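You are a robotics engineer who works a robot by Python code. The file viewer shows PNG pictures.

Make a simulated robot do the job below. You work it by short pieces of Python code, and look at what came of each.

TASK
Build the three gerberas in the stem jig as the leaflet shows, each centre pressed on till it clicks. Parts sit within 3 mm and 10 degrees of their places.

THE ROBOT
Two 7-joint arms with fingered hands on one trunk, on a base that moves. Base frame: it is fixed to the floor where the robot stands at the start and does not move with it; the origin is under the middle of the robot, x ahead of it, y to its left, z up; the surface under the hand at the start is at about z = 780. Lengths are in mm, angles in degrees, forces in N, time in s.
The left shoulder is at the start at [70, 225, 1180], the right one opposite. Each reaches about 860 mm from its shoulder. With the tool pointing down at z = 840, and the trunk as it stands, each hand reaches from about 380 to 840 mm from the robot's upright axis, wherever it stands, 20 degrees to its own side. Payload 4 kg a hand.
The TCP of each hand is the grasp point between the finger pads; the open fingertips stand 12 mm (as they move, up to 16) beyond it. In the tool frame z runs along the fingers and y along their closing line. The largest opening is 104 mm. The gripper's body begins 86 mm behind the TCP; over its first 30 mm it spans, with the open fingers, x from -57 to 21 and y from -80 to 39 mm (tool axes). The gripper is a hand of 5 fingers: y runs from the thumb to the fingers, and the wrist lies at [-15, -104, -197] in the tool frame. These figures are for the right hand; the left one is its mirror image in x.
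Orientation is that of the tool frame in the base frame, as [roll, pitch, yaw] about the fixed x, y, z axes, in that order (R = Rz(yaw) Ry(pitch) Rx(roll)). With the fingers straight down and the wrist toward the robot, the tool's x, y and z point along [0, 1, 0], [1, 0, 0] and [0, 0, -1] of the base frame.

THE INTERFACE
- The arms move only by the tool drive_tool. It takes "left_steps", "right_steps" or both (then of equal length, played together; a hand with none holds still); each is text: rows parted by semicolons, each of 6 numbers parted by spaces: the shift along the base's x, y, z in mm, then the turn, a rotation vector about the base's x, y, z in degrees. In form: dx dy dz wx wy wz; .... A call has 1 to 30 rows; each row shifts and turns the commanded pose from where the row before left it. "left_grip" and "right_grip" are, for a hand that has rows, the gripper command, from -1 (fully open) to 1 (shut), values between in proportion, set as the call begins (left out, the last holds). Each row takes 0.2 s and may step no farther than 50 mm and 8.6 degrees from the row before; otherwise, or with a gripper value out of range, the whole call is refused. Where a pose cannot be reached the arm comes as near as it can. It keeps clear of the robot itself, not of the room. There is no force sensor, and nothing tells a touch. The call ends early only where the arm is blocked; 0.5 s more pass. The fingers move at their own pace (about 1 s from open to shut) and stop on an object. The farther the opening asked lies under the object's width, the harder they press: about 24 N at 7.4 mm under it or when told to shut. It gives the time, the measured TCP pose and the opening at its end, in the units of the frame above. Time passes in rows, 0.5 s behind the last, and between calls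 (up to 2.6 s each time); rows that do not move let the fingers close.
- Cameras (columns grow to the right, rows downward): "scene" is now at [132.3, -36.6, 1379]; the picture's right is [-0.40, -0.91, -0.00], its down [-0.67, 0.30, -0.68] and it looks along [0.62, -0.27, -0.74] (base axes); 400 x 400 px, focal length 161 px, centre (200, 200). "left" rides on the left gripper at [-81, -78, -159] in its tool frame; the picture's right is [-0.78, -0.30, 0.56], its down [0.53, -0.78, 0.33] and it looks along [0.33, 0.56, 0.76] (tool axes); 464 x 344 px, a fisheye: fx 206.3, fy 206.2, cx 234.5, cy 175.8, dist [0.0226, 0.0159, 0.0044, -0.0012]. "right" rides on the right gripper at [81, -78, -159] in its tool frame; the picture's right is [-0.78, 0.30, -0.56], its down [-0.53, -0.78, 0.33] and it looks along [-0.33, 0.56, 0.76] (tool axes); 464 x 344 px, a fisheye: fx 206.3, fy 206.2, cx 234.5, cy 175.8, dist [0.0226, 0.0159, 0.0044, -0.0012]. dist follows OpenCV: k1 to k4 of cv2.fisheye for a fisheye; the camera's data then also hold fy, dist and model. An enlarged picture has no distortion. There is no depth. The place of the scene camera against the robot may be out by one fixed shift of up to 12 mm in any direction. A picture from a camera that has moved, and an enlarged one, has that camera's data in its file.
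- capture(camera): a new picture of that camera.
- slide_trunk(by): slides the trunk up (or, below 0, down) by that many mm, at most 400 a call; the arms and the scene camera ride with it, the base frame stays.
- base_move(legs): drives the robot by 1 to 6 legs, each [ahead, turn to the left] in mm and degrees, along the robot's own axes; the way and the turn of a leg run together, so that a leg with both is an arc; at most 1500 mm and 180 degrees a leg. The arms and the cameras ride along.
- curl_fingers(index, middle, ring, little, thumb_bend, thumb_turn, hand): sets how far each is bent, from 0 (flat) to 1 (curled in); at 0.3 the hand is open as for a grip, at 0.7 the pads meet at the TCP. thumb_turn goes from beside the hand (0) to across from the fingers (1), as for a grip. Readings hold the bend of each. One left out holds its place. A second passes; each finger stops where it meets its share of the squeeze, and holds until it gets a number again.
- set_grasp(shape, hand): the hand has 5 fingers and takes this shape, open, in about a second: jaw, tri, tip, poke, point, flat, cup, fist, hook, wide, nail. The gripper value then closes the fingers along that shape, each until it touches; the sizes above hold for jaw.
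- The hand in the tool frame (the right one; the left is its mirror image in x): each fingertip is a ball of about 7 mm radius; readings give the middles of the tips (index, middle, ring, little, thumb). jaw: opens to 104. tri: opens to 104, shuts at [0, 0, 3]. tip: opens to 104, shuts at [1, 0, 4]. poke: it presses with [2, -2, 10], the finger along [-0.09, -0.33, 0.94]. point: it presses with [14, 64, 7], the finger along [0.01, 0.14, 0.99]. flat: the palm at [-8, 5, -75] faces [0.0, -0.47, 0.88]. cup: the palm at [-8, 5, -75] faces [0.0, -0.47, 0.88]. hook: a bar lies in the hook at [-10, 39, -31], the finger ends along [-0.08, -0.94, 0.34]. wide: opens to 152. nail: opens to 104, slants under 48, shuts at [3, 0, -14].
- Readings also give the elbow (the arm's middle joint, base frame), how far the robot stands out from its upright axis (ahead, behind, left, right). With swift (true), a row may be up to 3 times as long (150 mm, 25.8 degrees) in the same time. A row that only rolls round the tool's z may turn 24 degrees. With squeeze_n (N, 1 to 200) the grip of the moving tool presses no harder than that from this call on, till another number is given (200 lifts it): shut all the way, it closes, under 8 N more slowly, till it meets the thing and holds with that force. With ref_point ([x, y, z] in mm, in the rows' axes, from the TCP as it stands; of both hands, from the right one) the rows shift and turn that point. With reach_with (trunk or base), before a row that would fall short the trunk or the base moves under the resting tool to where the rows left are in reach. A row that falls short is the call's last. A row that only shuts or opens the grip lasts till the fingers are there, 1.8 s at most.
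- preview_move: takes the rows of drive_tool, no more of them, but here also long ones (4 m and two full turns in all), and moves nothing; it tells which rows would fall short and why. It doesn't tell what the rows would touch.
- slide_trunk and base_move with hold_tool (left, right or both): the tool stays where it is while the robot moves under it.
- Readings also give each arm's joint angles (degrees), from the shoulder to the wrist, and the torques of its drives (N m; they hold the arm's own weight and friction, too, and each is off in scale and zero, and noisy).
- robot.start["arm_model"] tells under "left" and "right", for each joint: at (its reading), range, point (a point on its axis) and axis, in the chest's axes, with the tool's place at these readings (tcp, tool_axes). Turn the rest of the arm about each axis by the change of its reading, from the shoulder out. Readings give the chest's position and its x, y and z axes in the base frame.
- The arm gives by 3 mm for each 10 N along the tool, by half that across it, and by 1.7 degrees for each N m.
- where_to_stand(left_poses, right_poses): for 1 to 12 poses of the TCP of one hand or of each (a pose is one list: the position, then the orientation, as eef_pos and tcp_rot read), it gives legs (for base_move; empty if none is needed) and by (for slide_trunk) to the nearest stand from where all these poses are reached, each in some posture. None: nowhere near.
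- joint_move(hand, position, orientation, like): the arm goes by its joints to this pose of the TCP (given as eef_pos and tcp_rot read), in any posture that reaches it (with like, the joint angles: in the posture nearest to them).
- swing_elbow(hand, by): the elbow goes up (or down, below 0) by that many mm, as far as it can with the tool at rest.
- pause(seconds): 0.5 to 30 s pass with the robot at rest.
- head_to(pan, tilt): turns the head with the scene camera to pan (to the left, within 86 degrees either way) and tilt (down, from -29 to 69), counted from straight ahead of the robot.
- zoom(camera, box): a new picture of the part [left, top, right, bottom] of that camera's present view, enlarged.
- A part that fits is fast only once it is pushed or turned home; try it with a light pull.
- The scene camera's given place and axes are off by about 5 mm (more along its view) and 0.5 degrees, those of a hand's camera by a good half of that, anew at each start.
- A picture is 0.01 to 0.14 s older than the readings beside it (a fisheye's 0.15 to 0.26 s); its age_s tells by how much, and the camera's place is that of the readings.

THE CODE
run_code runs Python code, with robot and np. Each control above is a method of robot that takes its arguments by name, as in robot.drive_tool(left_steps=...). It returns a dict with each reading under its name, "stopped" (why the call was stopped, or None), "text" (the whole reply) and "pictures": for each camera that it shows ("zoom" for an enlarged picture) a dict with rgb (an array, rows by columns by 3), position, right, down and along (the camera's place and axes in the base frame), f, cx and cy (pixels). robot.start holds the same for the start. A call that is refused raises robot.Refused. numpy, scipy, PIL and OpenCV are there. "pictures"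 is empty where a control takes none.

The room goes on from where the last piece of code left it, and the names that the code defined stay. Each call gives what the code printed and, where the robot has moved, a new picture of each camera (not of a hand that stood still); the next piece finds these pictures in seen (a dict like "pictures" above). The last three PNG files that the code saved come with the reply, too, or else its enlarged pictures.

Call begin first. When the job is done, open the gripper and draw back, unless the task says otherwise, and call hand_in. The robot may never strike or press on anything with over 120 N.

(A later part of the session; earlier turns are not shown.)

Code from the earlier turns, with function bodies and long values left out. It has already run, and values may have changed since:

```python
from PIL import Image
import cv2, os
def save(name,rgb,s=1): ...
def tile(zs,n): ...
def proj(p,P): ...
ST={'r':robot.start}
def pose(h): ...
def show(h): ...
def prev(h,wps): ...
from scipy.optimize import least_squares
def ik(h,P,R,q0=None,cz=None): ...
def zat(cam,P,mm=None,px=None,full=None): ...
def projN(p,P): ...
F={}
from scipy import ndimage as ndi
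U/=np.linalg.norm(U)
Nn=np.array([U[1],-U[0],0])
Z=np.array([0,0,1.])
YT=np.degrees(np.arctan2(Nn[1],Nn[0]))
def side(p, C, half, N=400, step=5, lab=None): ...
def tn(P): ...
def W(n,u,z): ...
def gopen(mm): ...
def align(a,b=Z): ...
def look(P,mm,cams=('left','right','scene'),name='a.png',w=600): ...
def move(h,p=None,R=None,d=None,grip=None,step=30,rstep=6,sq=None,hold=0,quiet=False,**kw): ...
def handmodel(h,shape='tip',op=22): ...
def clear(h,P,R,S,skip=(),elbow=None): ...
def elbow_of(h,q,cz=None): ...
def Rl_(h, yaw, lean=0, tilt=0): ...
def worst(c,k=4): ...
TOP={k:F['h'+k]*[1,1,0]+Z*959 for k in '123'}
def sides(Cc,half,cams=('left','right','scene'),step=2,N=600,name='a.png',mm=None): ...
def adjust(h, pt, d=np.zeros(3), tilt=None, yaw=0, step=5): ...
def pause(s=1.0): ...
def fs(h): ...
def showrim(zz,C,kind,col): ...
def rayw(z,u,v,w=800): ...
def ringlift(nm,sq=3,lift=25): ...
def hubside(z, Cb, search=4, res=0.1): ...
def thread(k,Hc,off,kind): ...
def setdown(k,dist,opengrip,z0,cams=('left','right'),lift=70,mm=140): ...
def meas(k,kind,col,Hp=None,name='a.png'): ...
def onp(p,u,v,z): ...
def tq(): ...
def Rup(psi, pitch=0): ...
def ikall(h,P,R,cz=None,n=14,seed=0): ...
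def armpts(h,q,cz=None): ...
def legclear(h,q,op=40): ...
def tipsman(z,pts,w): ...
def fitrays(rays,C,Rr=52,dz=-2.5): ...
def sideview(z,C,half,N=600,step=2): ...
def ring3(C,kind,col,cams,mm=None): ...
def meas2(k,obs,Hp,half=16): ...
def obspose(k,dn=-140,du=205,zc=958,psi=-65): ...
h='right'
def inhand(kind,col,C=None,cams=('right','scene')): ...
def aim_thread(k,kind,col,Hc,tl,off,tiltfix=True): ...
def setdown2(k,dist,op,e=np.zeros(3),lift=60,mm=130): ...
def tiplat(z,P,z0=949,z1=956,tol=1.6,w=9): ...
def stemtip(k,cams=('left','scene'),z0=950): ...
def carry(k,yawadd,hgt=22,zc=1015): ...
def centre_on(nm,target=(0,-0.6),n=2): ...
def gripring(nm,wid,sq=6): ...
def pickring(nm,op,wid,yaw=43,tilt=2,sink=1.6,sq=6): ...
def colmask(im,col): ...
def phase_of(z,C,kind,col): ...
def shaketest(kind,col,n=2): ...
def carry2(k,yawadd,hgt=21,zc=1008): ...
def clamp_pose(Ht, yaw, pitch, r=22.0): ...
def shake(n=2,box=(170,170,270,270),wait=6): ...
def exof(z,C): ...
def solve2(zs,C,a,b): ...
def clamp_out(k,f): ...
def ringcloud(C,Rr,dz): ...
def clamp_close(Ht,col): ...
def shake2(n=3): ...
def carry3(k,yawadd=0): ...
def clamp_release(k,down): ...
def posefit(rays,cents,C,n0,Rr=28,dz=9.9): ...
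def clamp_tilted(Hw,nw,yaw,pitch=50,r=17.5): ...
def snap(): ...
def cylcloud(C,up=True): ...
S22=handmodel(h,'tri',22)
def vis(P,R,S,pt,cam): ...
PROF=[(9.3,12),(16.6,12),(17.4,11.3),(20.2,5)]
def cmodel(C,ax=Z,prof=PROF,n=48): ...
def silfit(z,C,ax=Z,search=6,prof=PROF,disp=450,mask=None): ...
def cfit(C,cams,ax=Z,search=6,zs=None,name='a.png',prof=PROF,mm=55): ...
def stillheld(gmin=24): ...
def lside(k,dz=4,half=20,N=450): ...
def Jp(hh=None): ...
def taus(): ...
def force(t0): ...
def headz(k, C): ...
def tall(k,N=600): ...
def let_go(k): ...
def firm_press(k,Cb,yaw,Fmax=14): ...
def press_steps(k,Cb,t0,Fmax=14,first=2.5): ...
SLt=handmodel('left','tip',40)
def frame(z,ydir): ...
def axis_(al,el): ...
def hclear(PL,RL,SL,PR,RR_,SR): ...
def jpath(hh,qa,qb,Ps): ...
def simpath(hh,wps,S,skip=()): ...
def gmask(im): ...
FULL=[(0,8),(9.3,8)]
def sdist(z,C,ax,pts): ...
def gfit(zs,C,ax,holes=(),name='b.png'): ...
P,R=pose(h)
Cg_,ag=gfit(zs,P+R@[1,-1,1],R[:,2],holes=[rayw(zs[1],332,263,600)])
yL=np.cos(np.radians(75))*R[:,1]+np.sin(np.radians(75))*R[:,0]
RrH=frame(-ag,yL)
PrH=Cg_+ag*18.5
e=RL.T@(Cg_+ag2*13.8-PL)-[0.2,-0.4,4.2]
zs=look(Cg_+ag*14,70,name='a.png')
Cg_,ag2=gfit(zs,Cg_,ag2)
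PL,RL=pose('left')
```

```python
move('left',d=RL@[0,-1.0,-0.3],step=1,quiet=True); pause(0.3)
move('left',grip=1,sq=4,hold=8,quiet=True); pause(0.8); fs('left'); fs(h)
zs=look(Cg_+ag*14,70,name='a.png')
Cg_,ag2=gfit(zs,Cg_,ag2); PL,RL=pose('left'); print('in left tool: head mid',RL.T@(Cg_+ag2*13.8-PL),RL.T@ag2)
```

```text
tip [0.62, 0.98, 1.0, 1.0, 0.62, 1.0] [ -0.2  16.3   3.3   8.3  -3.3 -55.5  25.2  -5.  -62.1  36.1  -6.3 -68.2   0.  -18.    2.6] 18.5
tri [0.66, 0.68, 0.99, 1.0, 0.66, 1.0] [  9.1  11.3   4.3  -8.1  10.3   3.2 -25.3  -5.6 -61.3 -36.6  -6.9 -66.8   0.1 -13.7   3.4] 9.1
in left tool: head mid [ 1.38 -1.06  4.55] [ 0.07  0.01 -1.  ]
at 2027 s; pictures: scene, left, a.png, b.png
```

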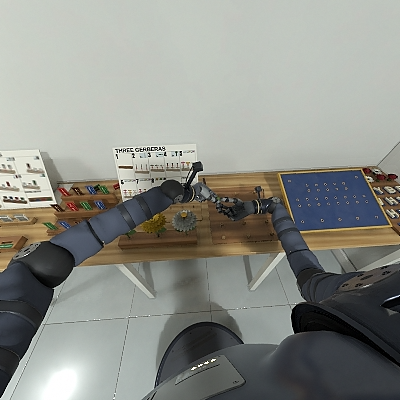

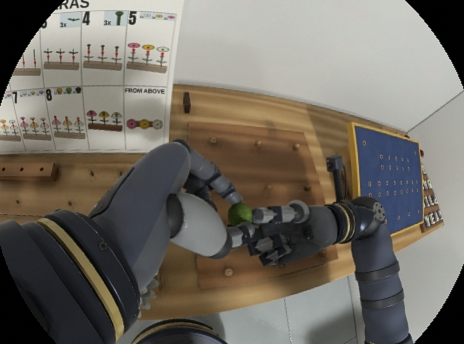

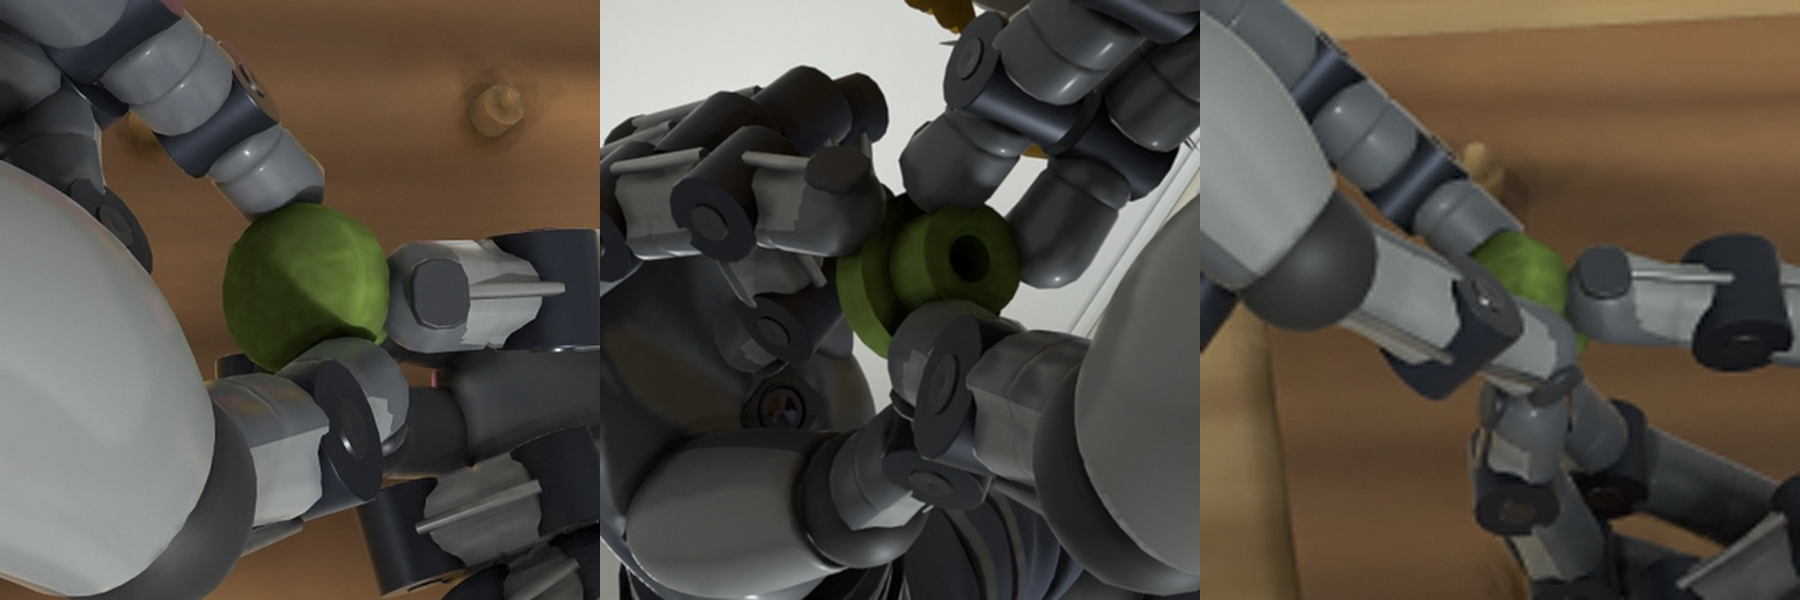

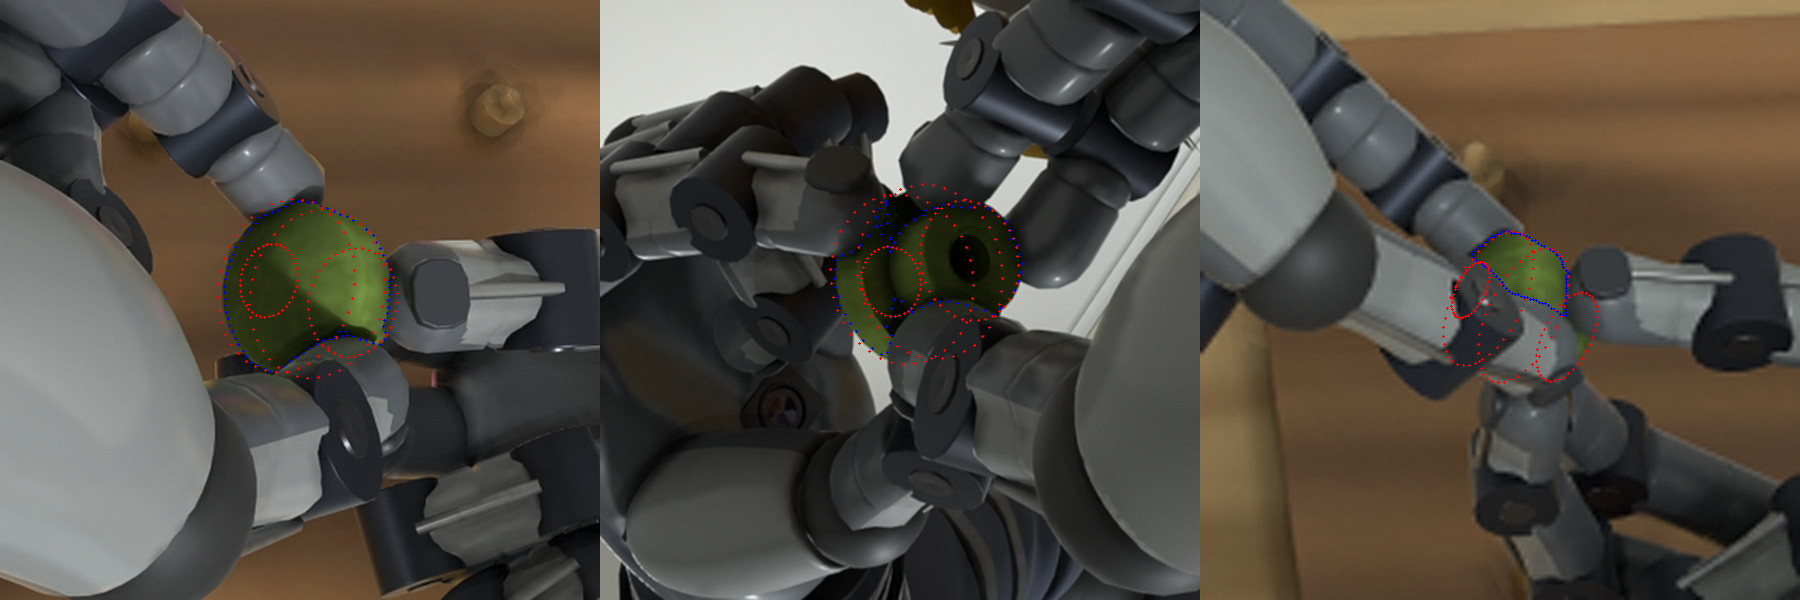

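```python
move('left',grip=gopen(29),hold=3,quiet=True); pause(0.3)
move('left',d=RL@[0.7,0,1.8],step=1,quiet=True); pause(0.3)
move('left',grip=1,sq=4,hold=6,quiet=True); pause(0.8); fs('left'); fs(h)
zs=look(Cg_+ag*14,70,name='a.png')
Cg_,ag2=gfit(zs,Cg_,ag2); PL,RL=pose('left'); print('in left tool: head mid',RL.T@(Cg_+ag2*13.8-PL),RL.T@ag2)
```

```text
tip [0.62, 0.98, 1.0, 1.0, 0.62, 1.0] [ -0.1  15.3   4.3   7.3  -3.  -55.3  25.   -5.7 -61.7  36.5  -7.1 -68.   -0.7 -18.2   2.9] 19.3
tri [0.67, 0.69, 0.99, 1.0, 0.66, 1.0] [  9.1  11.3   4.3  -8.9   9.    2.6 -25.3  -5.6 -61.3 -36.6  -6.9 -66.8   0.1 -13.7   3.4] 9.1
in left tool: head mid [-1.89 -1.31  1.89] [ 0.02 -0.04 -1.  ]
at 2033 s; pictures: scene, a.png, b.png
```

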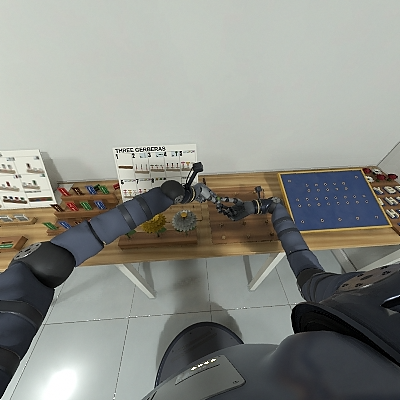

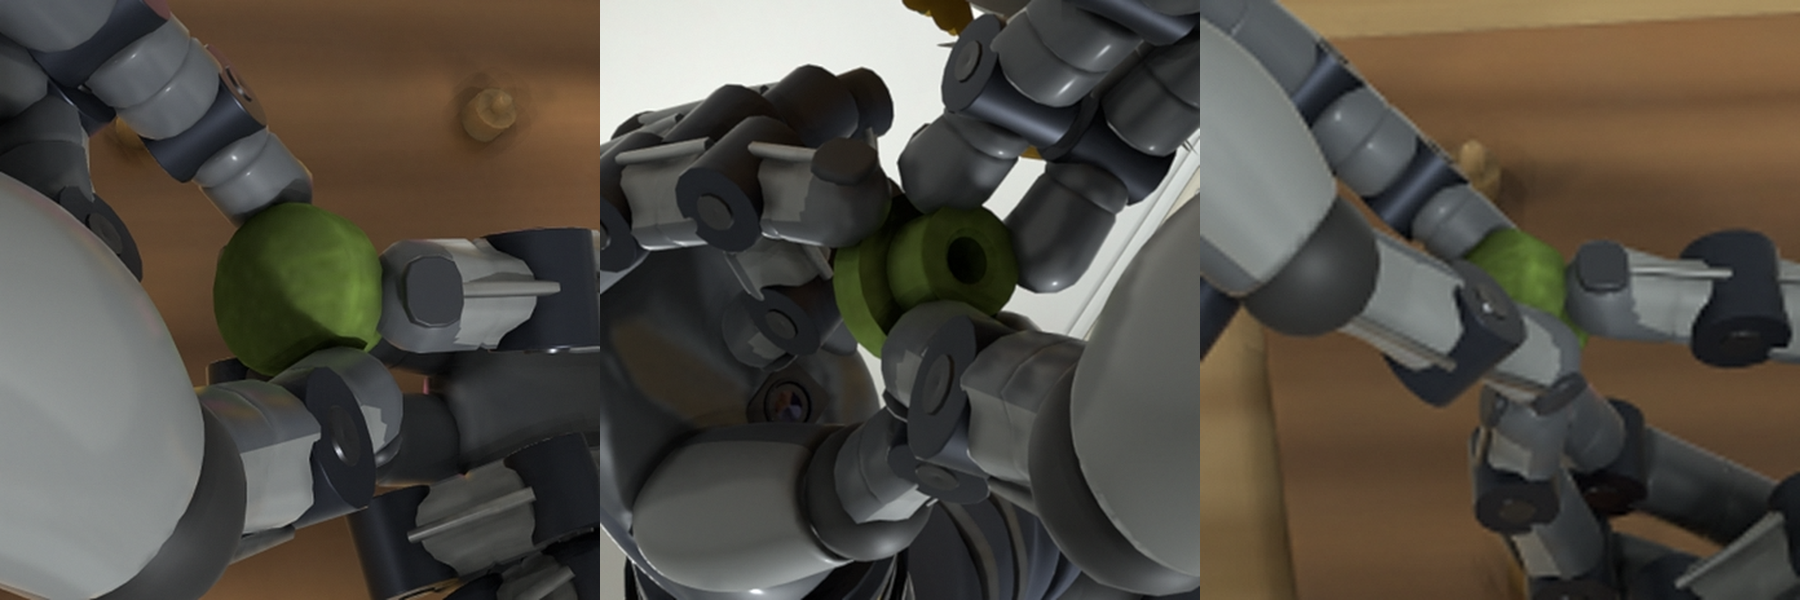

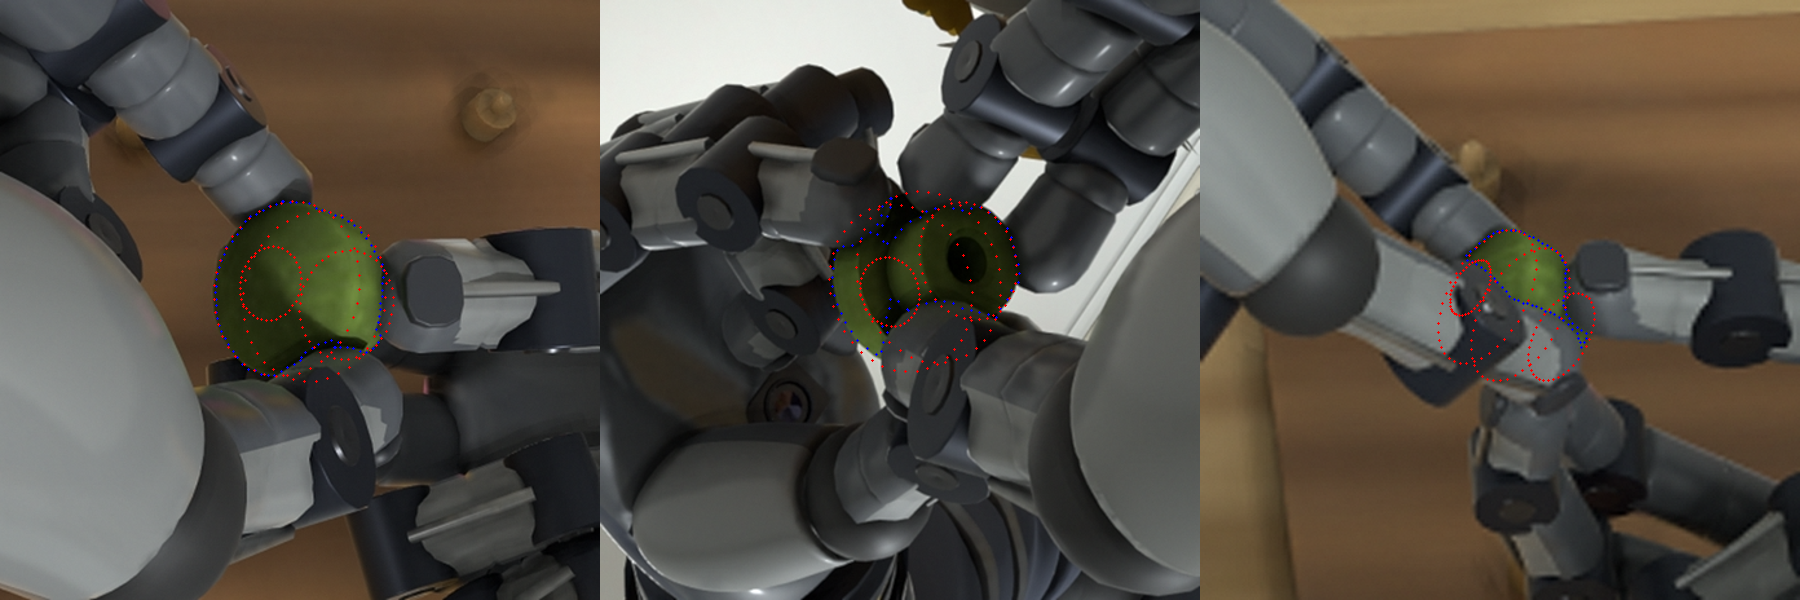

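```python
move(h,grip=gopen(20),hold=3,quiet=True); pause(1.0); fs('left'); fs(h)
zs=look(Cg_+ag*14,70,name='a.png')
Cg_,ag2=gfit(zs,Cg_,ag2); PL,RL=pose('left'); print('in left tool: head mid',RL.T@(Cg_+ag2*13.8-PL),RL.T@ag2)
```

```text
tip [0.62, 0.98, 1.0, 1.0, 0.63, 1.0] [ -0.1  15.3   4.3   7.3  -3.  -55.3  25.   -5.7 -61.7  36.5  -7.1 -68.   -0.7 -18.2   2.9] 18.3
tri [0.63, 0.62, 0.95, 0.96, 0.62, 1.0] [  9.2  16.9   4.4  -8.9  16.8   4.2 -25.   -6.9 -54.4 -35.7  -8.3 -61.9  -0.5 -17.4   3.7] 20.9
in left tool: head mid [-1.67 -1.71  1.78] [ 0.02 -0.03 -1.  ]
at 2036 s; pictures: scene, right, a.png, b.png
```

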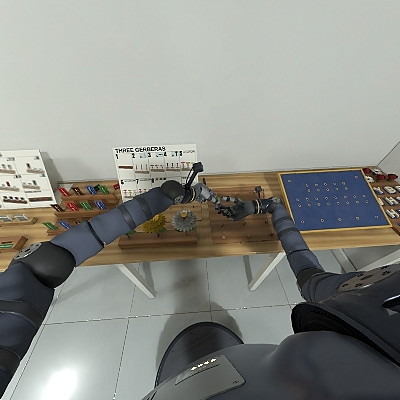

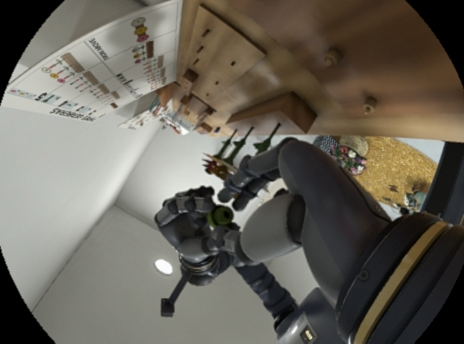

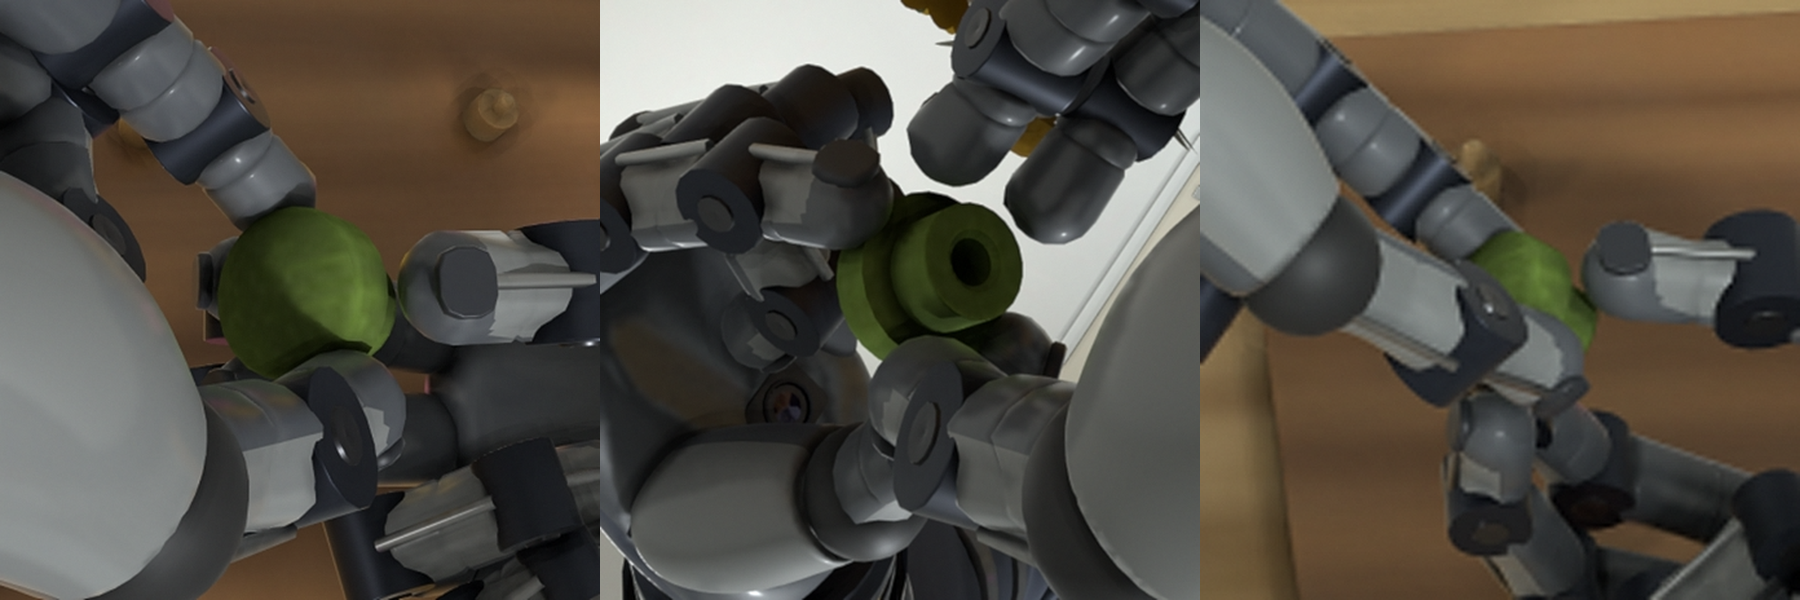

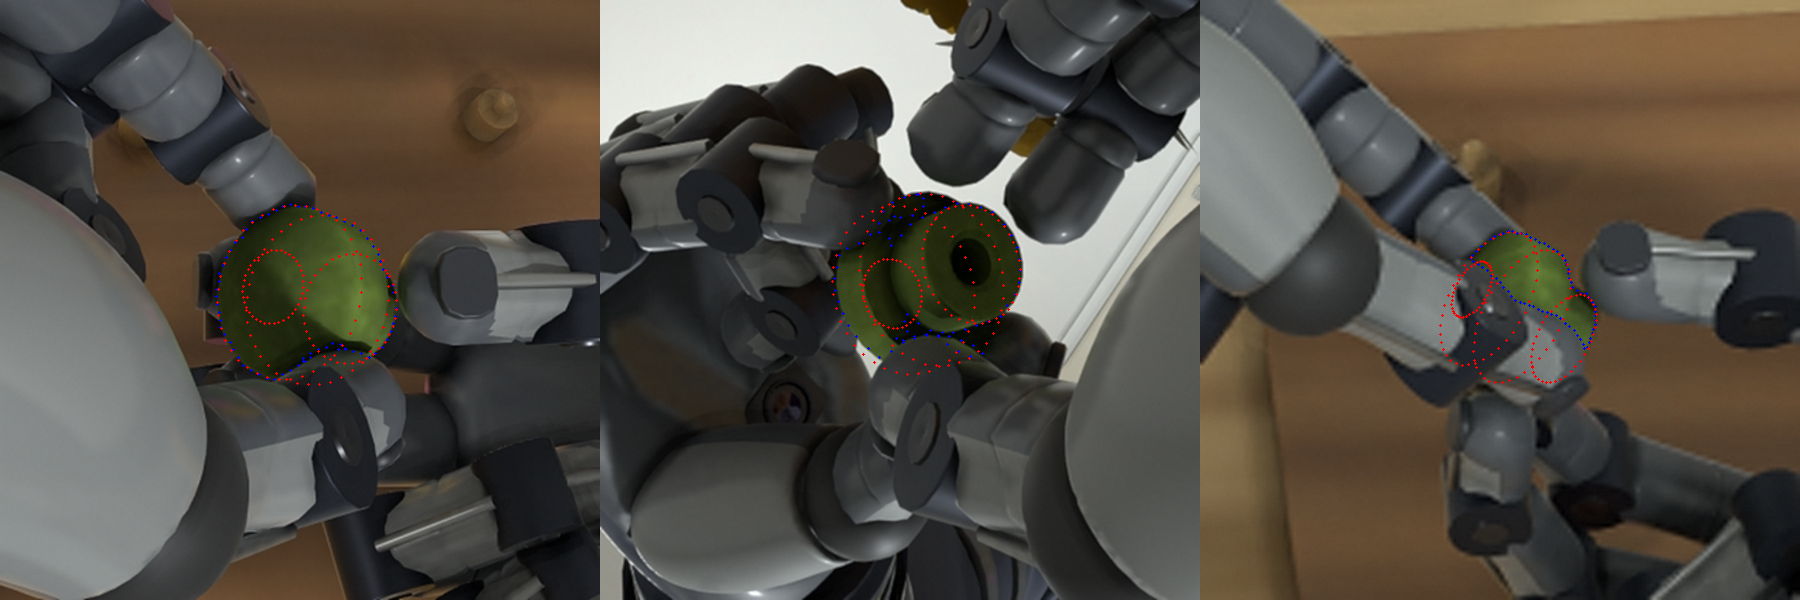

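```python
P,R=pose(h)
move(h,d=-R[:,2]*45,step=8); fs('left')
heldL=RL.T@(Cg_-PL); axL=RL.T@ag2; print(heldL,axL)
Ro=Rup(YT+58); camR_=F['h2']*[1,1,0]-150*Nn-205*U+Z*990; Po=camR_-Ro@[81,-78,-159]; print(tn(Po))
wR2=[(W(500,-140,930),Rup(YT+70,-15)),(W(400,-40,915),Ro),(Po,Ro)]
simpath('right',wR2,S22,skip=('Cg',)); prev('right',wR2)
RL2=Rl_('left',-30)
wL2=[(W(580,-50,1020),Rl_('left',-5,45)),(W(570,60,1030),Rl_('left',-15,25)),(W(545,160,1020),Rl_('left',-25,5)),(TOP['2']*[1,1,0]+Z*1003,RL2)]
simpath('left',wL2,handmodel('left','tip',20),skip=('Cg',)); prev('left',wL2)
```

```text
right t 2037.5 pos [ 494.9 -316.3  946.4] err [-1.61 -0.57 -2.14] rerr [ 0.22  0.02 -0.16] open 20.9 q [  8.  28.  16.  66. 112. -94.  84.]
tip [0.62, 0.98, 1.0, 1.0, 0.63, 1.0] [ -0.1  15.3   4.3   7.3  -3.  -55.3  25.   -5.7 -61.7  36.5  -7.1 -68.   -0.7 -18.2   2.9] 18.3
[-1.95 -1.31 15.57] [ 0.02 -0.03 -1.  ]
[390.19 153.97 912.  ]
[ 500. -140.  930.] [-24.  27.  24. 107.  97. -66. 104.] 0.0 37 rot 28 [('pegs', 61.3), ('board', 75.5), ('table', 79.0)]
[400. -40. 915.] [-37.   6.  11. 137.  48. -61. 133.] 0.0 7 rot 19 [('pegs', 80.5), ('table', 83.0), ('L3', 95.0)]
[390.19 153.97 912.  ] [-22.  -7. -23. 126.   7. -58. 153.] 0.0 16 rot 0 [('L3', 68.8), ('L2', 76.0), ('table', 80.8)]
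every row is in reach
right fingertips at the last pose, as now bent (base frame): [[427.0, 5.0, 893.0], [416.0, 20.0, 893.0], [359.0, -4.0, 917.0], [347.0, 1.0, 918.0], [420.0, 12.0, 928.0]]
[ 580.  -50. 1020.] [ 67.   3. -78.  77.  62. -39.  63.] 0.0 26 rot 19 [('S3', 45.1), ('M3', 49.1), ('L3', 55.2)]
[ 570.   60. 1030.] [ 73.  12. -75.  82.  70. -55.  40.] 0.0 35 rot 22 [('C3', 54.6), ('S3', 58.0), ('stem3', 65.9)]
[ 545.  160. 1020.] [ 75.  23. -77.  91.  66. -62.  25.] 0.0 46 rot 22 [('S2', 51.2), ('stem2', 52.9), ('C3', 56.1)]
[ 525.52  180.54 1003.  ] [ 72.  27. -76.  96.  63. -62.  19.] 0.0 48 rot 7 [('S2', 33.3), ('stem2', 35.8), ('M2', 49.5)]
every row is in reach
left fingertips at the last pose, as now bent (base frame): [[566.0, -23.0, 999.0], [560.0, -3.0, 1058.0], [572.0, 10.0, 1065.0], [580.0, 19.0, 1071.0], [544.0, 3.0, 1000.0]]
at 2037 s; pictures: scene, right
```

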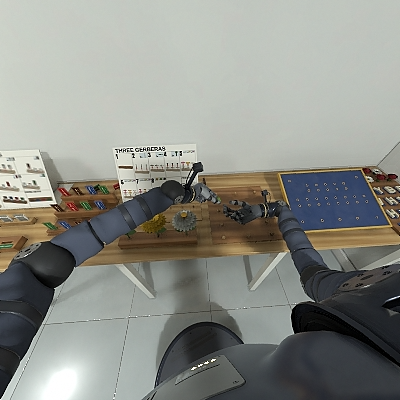

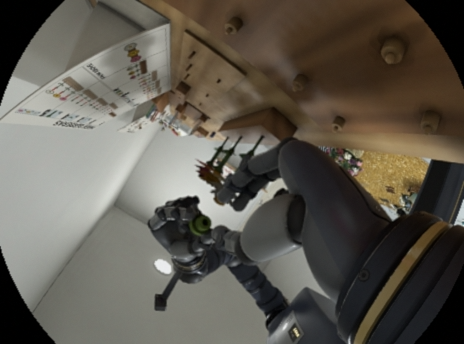

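```python
for dn,du,hd,pt in ((-120,-280,70,0),(-120,-280,60,0),(-120,-280,70,-15),(-130,-250,65,-15),(-130,-250,55,-15),(-130,-250,55,-30)):
    Ro=Rup(YT+hd,pt); Po=F['h2']*[1,1,0]+dn*Nn+du*U+Z*992-Ro@[81,-78,-159]
    q=ik('right',Po,Ro,q0=[-24,27,24,107,97,-66,104]); d=Ro.T@(TOP['2']-Po)-[81,-78,-159]; d/=np.linalg.norm(d)
    print(dn,du,hd,pt,tn(Po),q,worst(clear('right',Po,Ro,S22,elbow=elbow_of('right',q[0])),2),'off axis %.0f'%np.degrees(np.arccos(d@[-.33,.56,.76])),'sight %.0f'%vis(Po,Ro,S22[:-1],TOP['2']+Z*5,Po+Ro@[81,-78,-159]))
```

```text
-120 -280 70 0 [382.89  78.32 914.  ] (array([-25.,   6.,  -9., 132.,  35., -65., 139.]), 0.0, 12) [('L3', 82.5), ('table', 82.8)] off axis 37 sight 1
-120 -280 60 0 [413.98  79.4  914.  ] (array([-24.,   0.,  -9., 131.,  25., -62., 145.]), 0.0, 13) [('L3', 52.9), ('M3', 65.5)] off axis 32 sight 2
-120 -280 70 -15 [387.94  92.2  957.81] (array([-26.,   9., -10., 131.,  49., -50., 132.]), 0.0, 13) [('L3', 73.0), ('M3', 84.6)] off axis 27 sight 1
-130 -250 65 -15 [394.65 122.93 957.81] (array([-24.,   3., -15., 129.,  37., -48., 138.]), 0.0, 15) [('L2', 71.9), ('L3', 77.1)] off axis 26 sight 1
-130 -250 55 -15 [427.94 120.01 957.81] (array([-24.,  -3., -15., 128.,  25., -44., 144.]), 0.0, 16) [('L2', 45.2), ('L3', 47.3)] off axis 19 sight 2
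-130 -250 55 -30 [ 429.62  122.41 1003.95] (array([-24.,   0., -16., 126.,  42., -29., 133.]), 0.0, 18) [('L3', 51.2), ('M3', 58.4)] off axis 12 sight 2
at 2037 s; pictures: none, as the robot has not moved
```

```python
Ro=Rup(YT+65,-12); Po=F['h2']*[1,1,0]-130*Nn-265*U+Z*992-Ro@[81,-78,-159]
wR2=[(W(500,-140,935),Rup(YT+70,-18)),(W(425,-20,945),Ro),(Po,Ro)]
simpath('right',wR2,S22,skip=('Cg',))
for p1,R1 in wR2: move(h,p1,R1,step=25,rstep=5)
pause(0.4); fs('left')
def heldleft():
    tp=np.array(ST['r']['left_fingertips']); 
    if tp[0,1]-tp[4,1]<27: fs('left'); raise RuntimeError('lost?')
heldleft()
k='2'; zz=[zat(c,TOP[k],mm=50) for c in ('right','scene')]
RL2=Rl_('left',-35)
wL2[-1]=(TOP['2']*[1,1,0]+1.0*Nn-1.0*U+Z*1002-RL2@[heldL[0],heldL[1],0],RL2)
for p1,R1 in wL2: move('left',p1,R1,step=14,rstep=3); heldleft()
pause(0.5); fs('left')
zs=sides(TOP[k]+Z*14,36,N=600,step=4,cams=('right','left','scene'))
```

```text
[ 500. -140.  935.] [-23.  25.  25. 106. 100. -67. 101.] 0.0 38 rot 26 [('pegs', 63.0), ('board', 74.8), ('table', 79.4)]
[425. -20. 945.] [-32.  14.  10. 130.  67. -54. 124.] 0.0 14 rot 8 [('L3', 55.5), ('M3', 68.8), ('pegs', 81.9)]
[393.8  106.09 948.76] [-26.   4. -12. 131.  37. -51. 138.] 0.0 13 rot 0 [('L3', 44.6), ('M3', 58.0), ('S3', 75.4)]
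right t 2039.2 pos [ 420.2 -305.8  932.2] err [-1.04 -2.23 -2.8 ] rerr [ 0.19  0.23 -0.16] open 20.9 q [-22.  22.  27. 106.  98. -70. 102.]
right t 2040.9 pos [ 391.4 -164.6  943.5] err [-0.74  0.48 -1.5 ] rerr [ 0.14  0.28 -0.36] open 20.8 q [-32.  12.  10. 130.  66. -56. 124.]
right t 2042.6 pos [405.6 -36.8 946.9] err [-0.65 -0.84 -1.86] rerr [ 0.14  0.28 -0.46] open 20.8 q [-24.  11. -17. 130.  34. -46. 146.]
tip [0.62, 0.98, 1.0, 1.0, 0.63, 1.0] [ -0.1  15.3   4.3   7.3  -3.  -55.3  25.   -5.7 -61.7  36.5  -7.1 -68.   -0.7 -18.2   2.9] 18.4
left t 2044.9 pos [ 527.8 -245.1 1019.8] err [ 0.46  1.51 -0.2 ] rerr [-0.06  0.34 -0.05] open 18.4 q [ 72.   3. -85.  76.  66. -34.  66.]
left t 2046.9 pos [ 555.5 -137.8 1029.4] err [-0.32  2.09 -0.6 ] rerr [-0.11  0.19 -0.41] open 18.4 q [ 82.  13. -88.  81.  80. -45.  42.]
left t 2049.2 pos [ 567.3  -35.8 1019.7] err [ 0.53  1.6  -0.3 ] rerr [ 0.14  0.42 -0.1 ] open 18.4 q [ 87.  23. -93.  91.  75. -50.  29.]
left t 2050.4 pos [ 558.4  -12.3 1002. ] err [-0.09  0.35  0.  ] rerr [-0.04  0.58 -0.07] open 18.4 q [ 86.  27. -94.  93.  77. -48.  15.]
tip [0.63, 0.98, 1.0, 1.0, 0.63, 1.0] [ -0.1  15.3   4.3   7.3  -3.  -55.3  25.   -5.7 -61.7  36.5  -7.1 -68.   -0.7 -18.2   2.9] 18.4
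right ex [ 0.89 -0.46] elev 3 dist 295
left ex [ 0.17 -0.99] elev 60 dist 220
scene ex [ 0.41 -0.91] elev 49 dist 635
at 2051 s; pictures: scene, right, left, a.png
```

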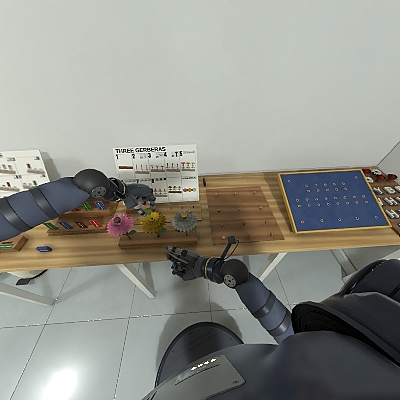

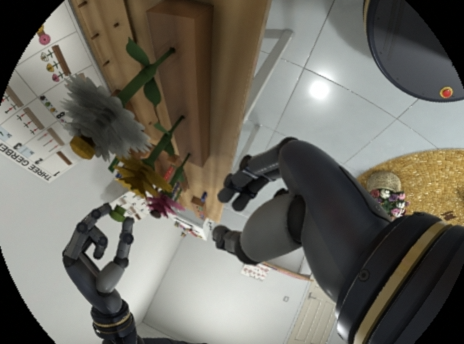

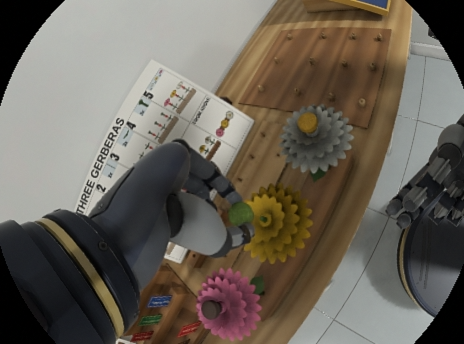

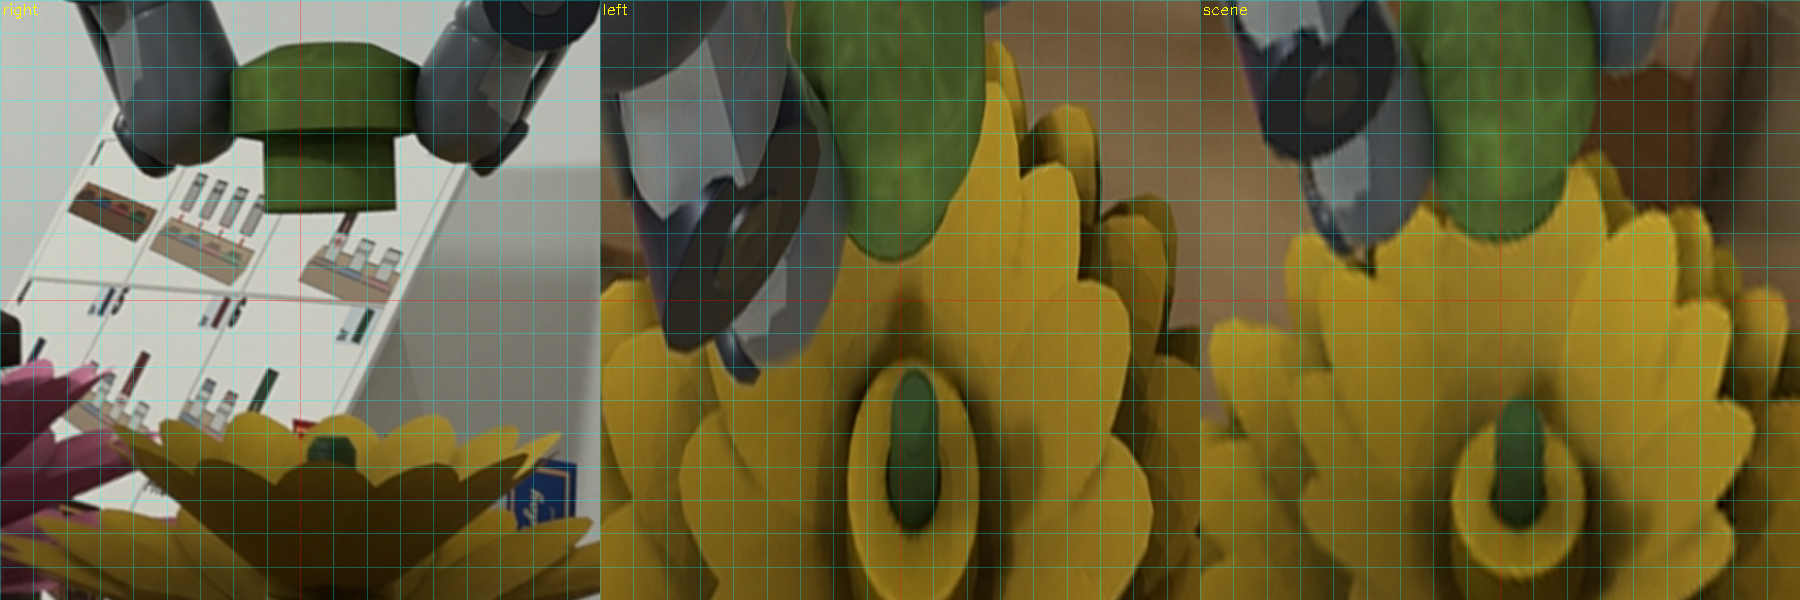

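```python
off=solve2(zs,TOP[k],-0.25,-2.75); print(tn(off))
TOP[k]=TOP[k]+3.6*Nn-1.1*U
adjust('left',TOP[k]*[1,1,0]+off+Z*984,d=-off-Z*11.5,tilt=-0.035*(0.89*Nn-0.46*U),step=3); show('left'); fs('left')
zs2=sides(TOP[k]+Z*12,20,N=600,step=1,cams=('right','left','scene'),name='b.png',mm=50)
```

```text
[1.28 3.02 0.  ]
left t 2053.1 pos [555.9 -14.8 990. ] err [-0.78  0.71 -0.52] rerr [0.12 0.37 0.03] open 18.4 q [ 86.  25. -96.  92.  78. -48.  15.]
tip [0.63, 0.98, 1.0, 1.0, 0.63, 1.0] [ -0.1  15.3   4.3   7.3  -3.  -55.3  25.   -5.7 -61.7  36.5  -7.1 -68.   -0.7 -18.2   2.9] 18.4
right ex [ 0.88 -0.47] elev 3 dist 295
left ex [ 0.22 -0.98] elev 59 dist 216
scene ex [ 0.41 -0.91] elev 49 dist 638
at 2053 s; pictures: scene, left, b.png
```

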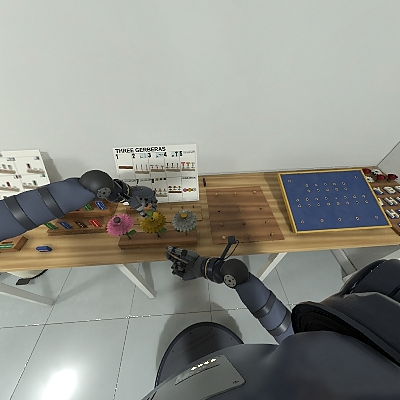

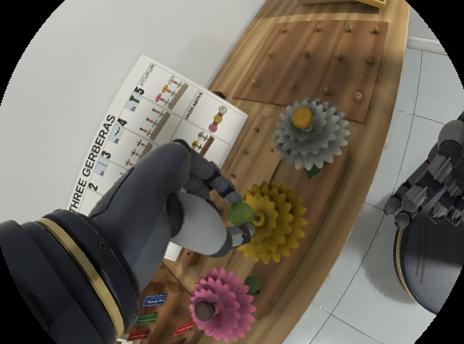

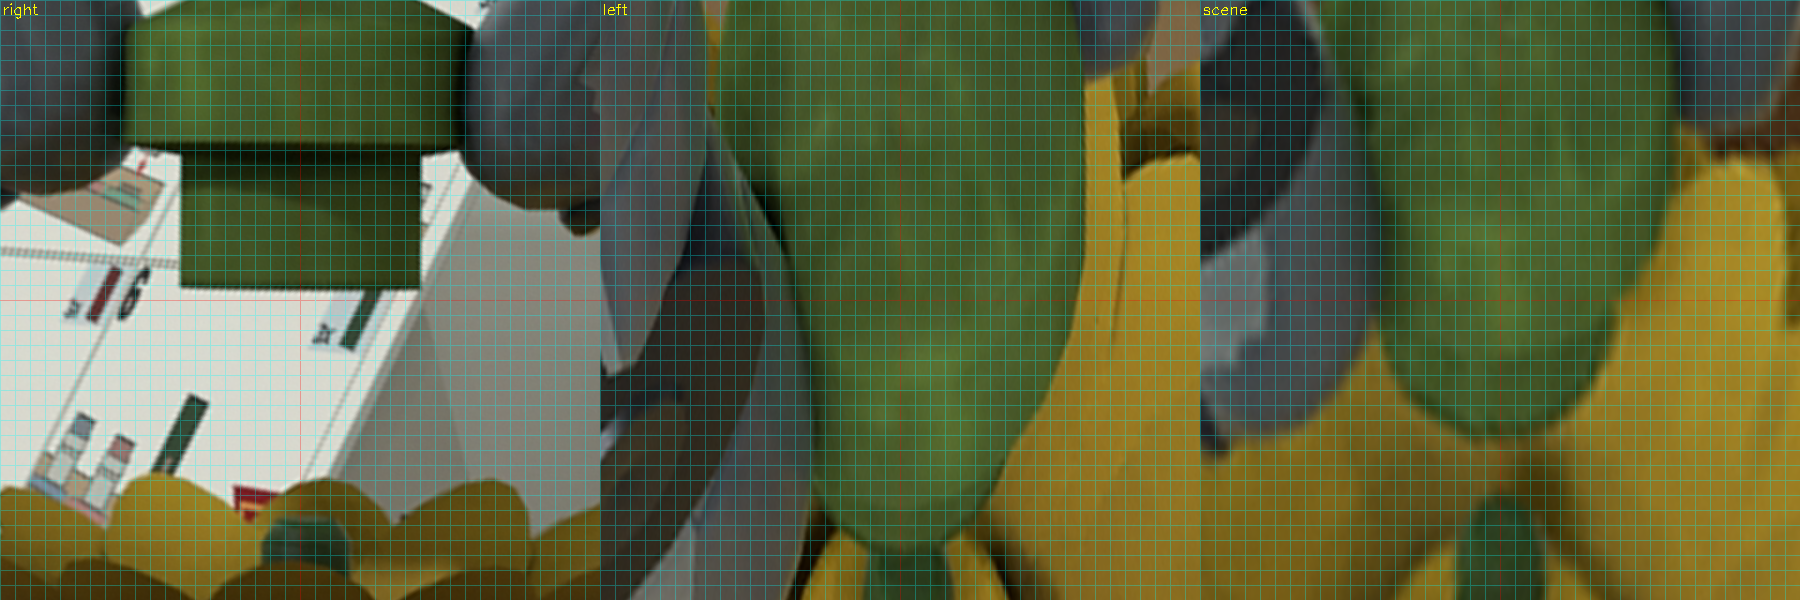

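```python
off=solve2(zs2,TOP[k],-0.35,-0.15)
move('left',d=-off-Z*12,step=2,quiet=True); pause(0.7); show('left')
zs2=sides(TOP[k]+Z*4,20,N=600,step=1,cams=('right','left','scene'),name='b.png',mm=50)
```

```text
left t 2055.3 pos [555.6 -14.4 978.1] err [-1.39  1.3  -0.42] rerr [0.12 0.37 0.03] open 18.4 q [ 85.  25. -97.  91.  77. -47.  15.]
right ex [ 0.88 -0.47] elev 4 dist 296
left ex [ 0.22 -0.98] elev 59 dist 214
scene ex [ 0.41 -0.91] elev 50 dist 644
at 2055 s; pictures: scene, left, b.png
```

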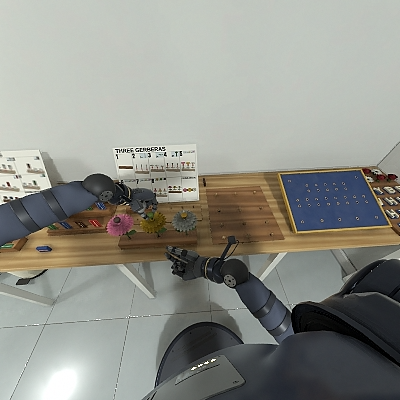

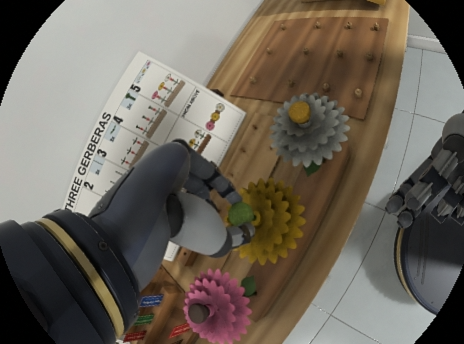

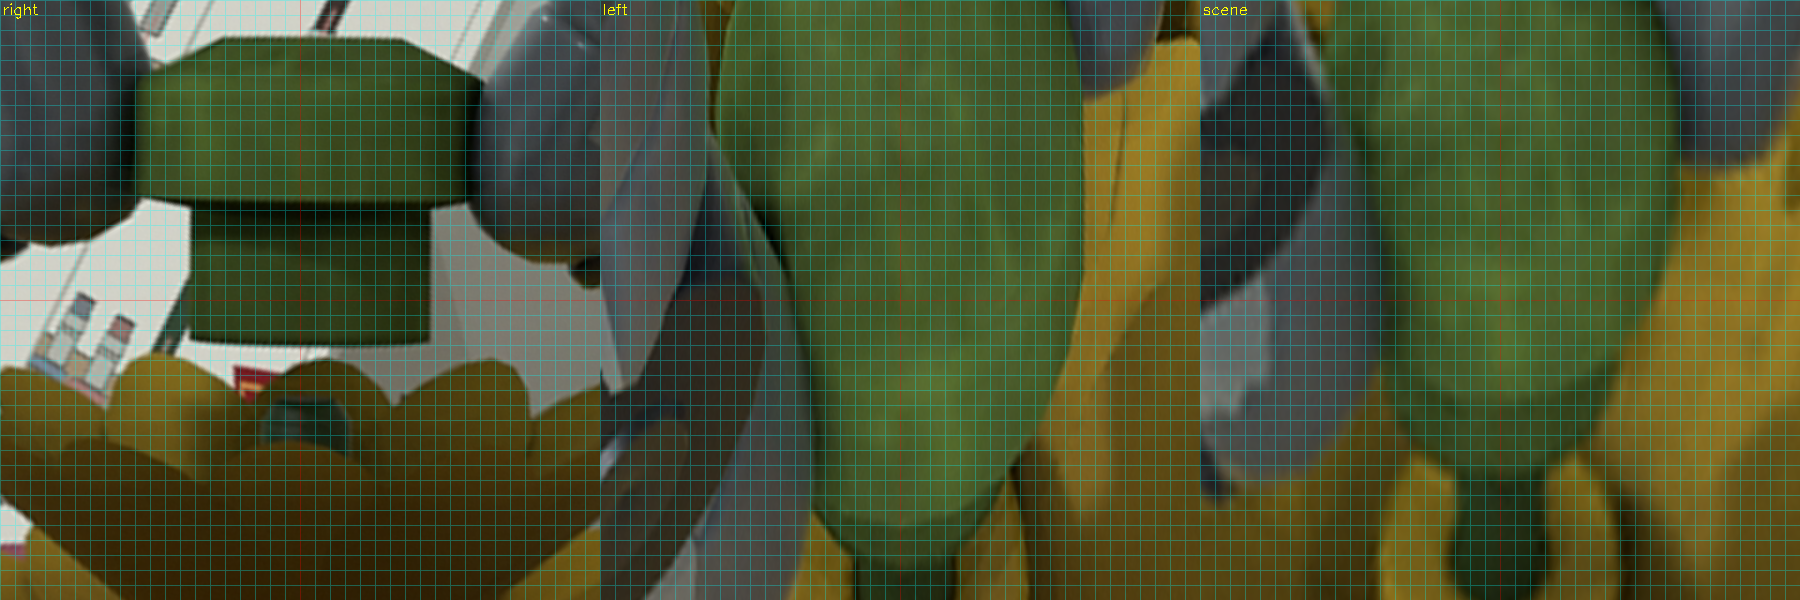

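```python
def tausL(): return np.array(ST['r']['left_joint torques'],float)
def forceL(t0):
    J=Jp('left'); w=np.array([.25,.25,.2,.2,.04,.04,.04]); return tn(np.linalg.lstsq(J/w[:,None],-(tausL()-t0)/w,rcond=None)[0])
def rside(k,dz=4,half=20,N=450):
    z=zat('right',TOP[k]+Z*dz,mm=half*2.5); return side(z,TOP[k]+Z*dz,half,N,2)[0]
t0=tausL(); ims=[]
for d in (3.0,2.5,3.0):
    move('left',d=-Z*d,step=1,quiet=True); pause(0.5); Fv=forceL(t0); print(pose('left')[0],Fv); ims.append(rside(k,N=600))
    if Fv[2]>1.8: break
save('a.png',tile(ims,3)); fs('left')
```

```text
[557.1 -14.3 976.1] [ 0.25 -0.31 -0.41]
[557.2 -13.5 972.8] [ 0.02 -0.15  0.08]
[556.8 -15.3 971. ] [ 0.51 -0.24 -0.59]
tip [0.63, 0.98, 1.0, 1.0, 0.63, 1.0] [ -0.1  15.3   4.3   7.3  -3.  -55.3  25.   -5.7 -61.7  36.5  -7.1 -68.   -0.7 -18.2   2.9] 18.4
at 2059 s; pictures: scene, left, a.png
```

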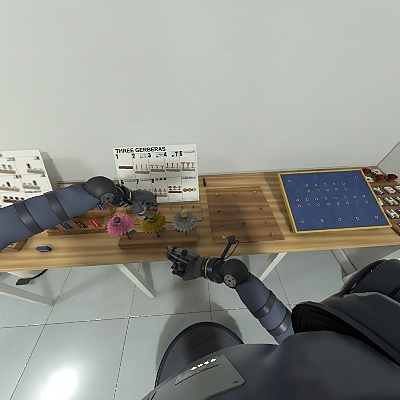

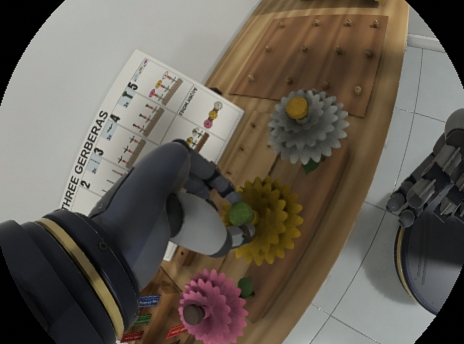

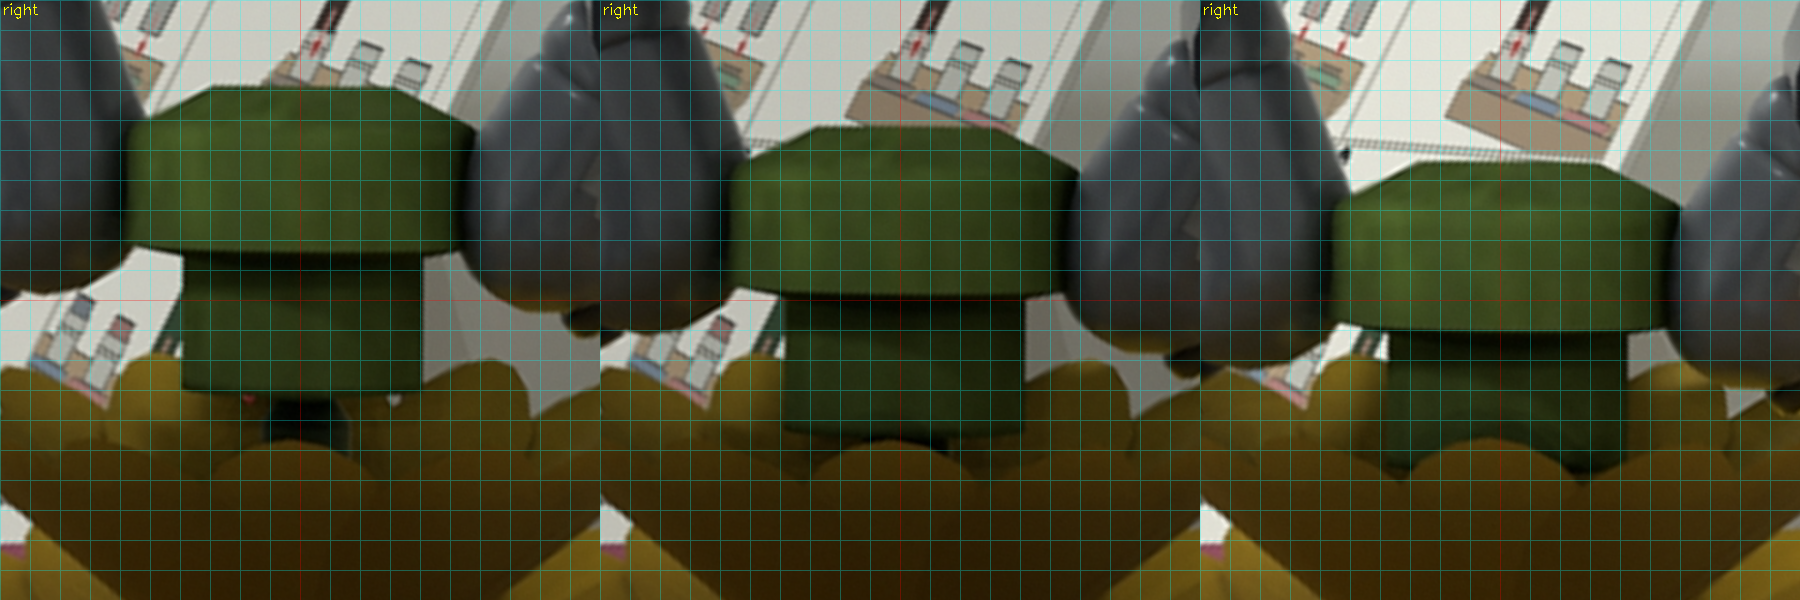

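```python
adjust('left',TOP[k]*[1,1,0]+Z*954,d=-4.5*Nn+1.1*U-Z*0.5,tilt=0.012*Nn-0.005*U,step=0.8); print(pose('left')[0],forceL(t0)); t0=tausL()
TOP[k]=TOP[k]-4.5*Nn+1.1*U
ims=[rside(k)]
for i in range(7):
    move('left',d=-Z*1.1,step=1,quiet=True); pause(0.5); Fv=forceL(t0); print(pose('left')[0],Fv,np.array(ST['r']['left_fingertips'])[[0,4]].ravel()); ims.append(rside(k))
    if Fv[2]>2.5: break
save('a.png',tile(ims,4))
```

```text
[553.  -10.8 968.9] [-0.09  0.31  0.44]
[553.2 -12.2 967.2] [ 0.33 -0.1  -0.41] [ -0.1  15.3   4.3  -0.7 -18.2   2.9]
[553.  -12.2 966.3] [ 0.18  0.   -0.24] [ -0.1  15.3   4.3  -0.7 -18.2   2.9]
[553.1 -12.6 966.5] [-0.19 -0.09  0.73] [ -0.1  15.3   4.3  -0.7 -18.2   2.9]
[552.8 -12.1 964.6] [ 0.33 -0.28  1.61] [ -1.6  15.2   4.2   0.5 -16.2   1.7]
[552.8 -12.3 964.4] [-0.28 -0.22  3.18] [ -1.6  15.2   4.2   0.  -17.7   2. ]
at 2068 s; pictures: scene, left, a.png
```

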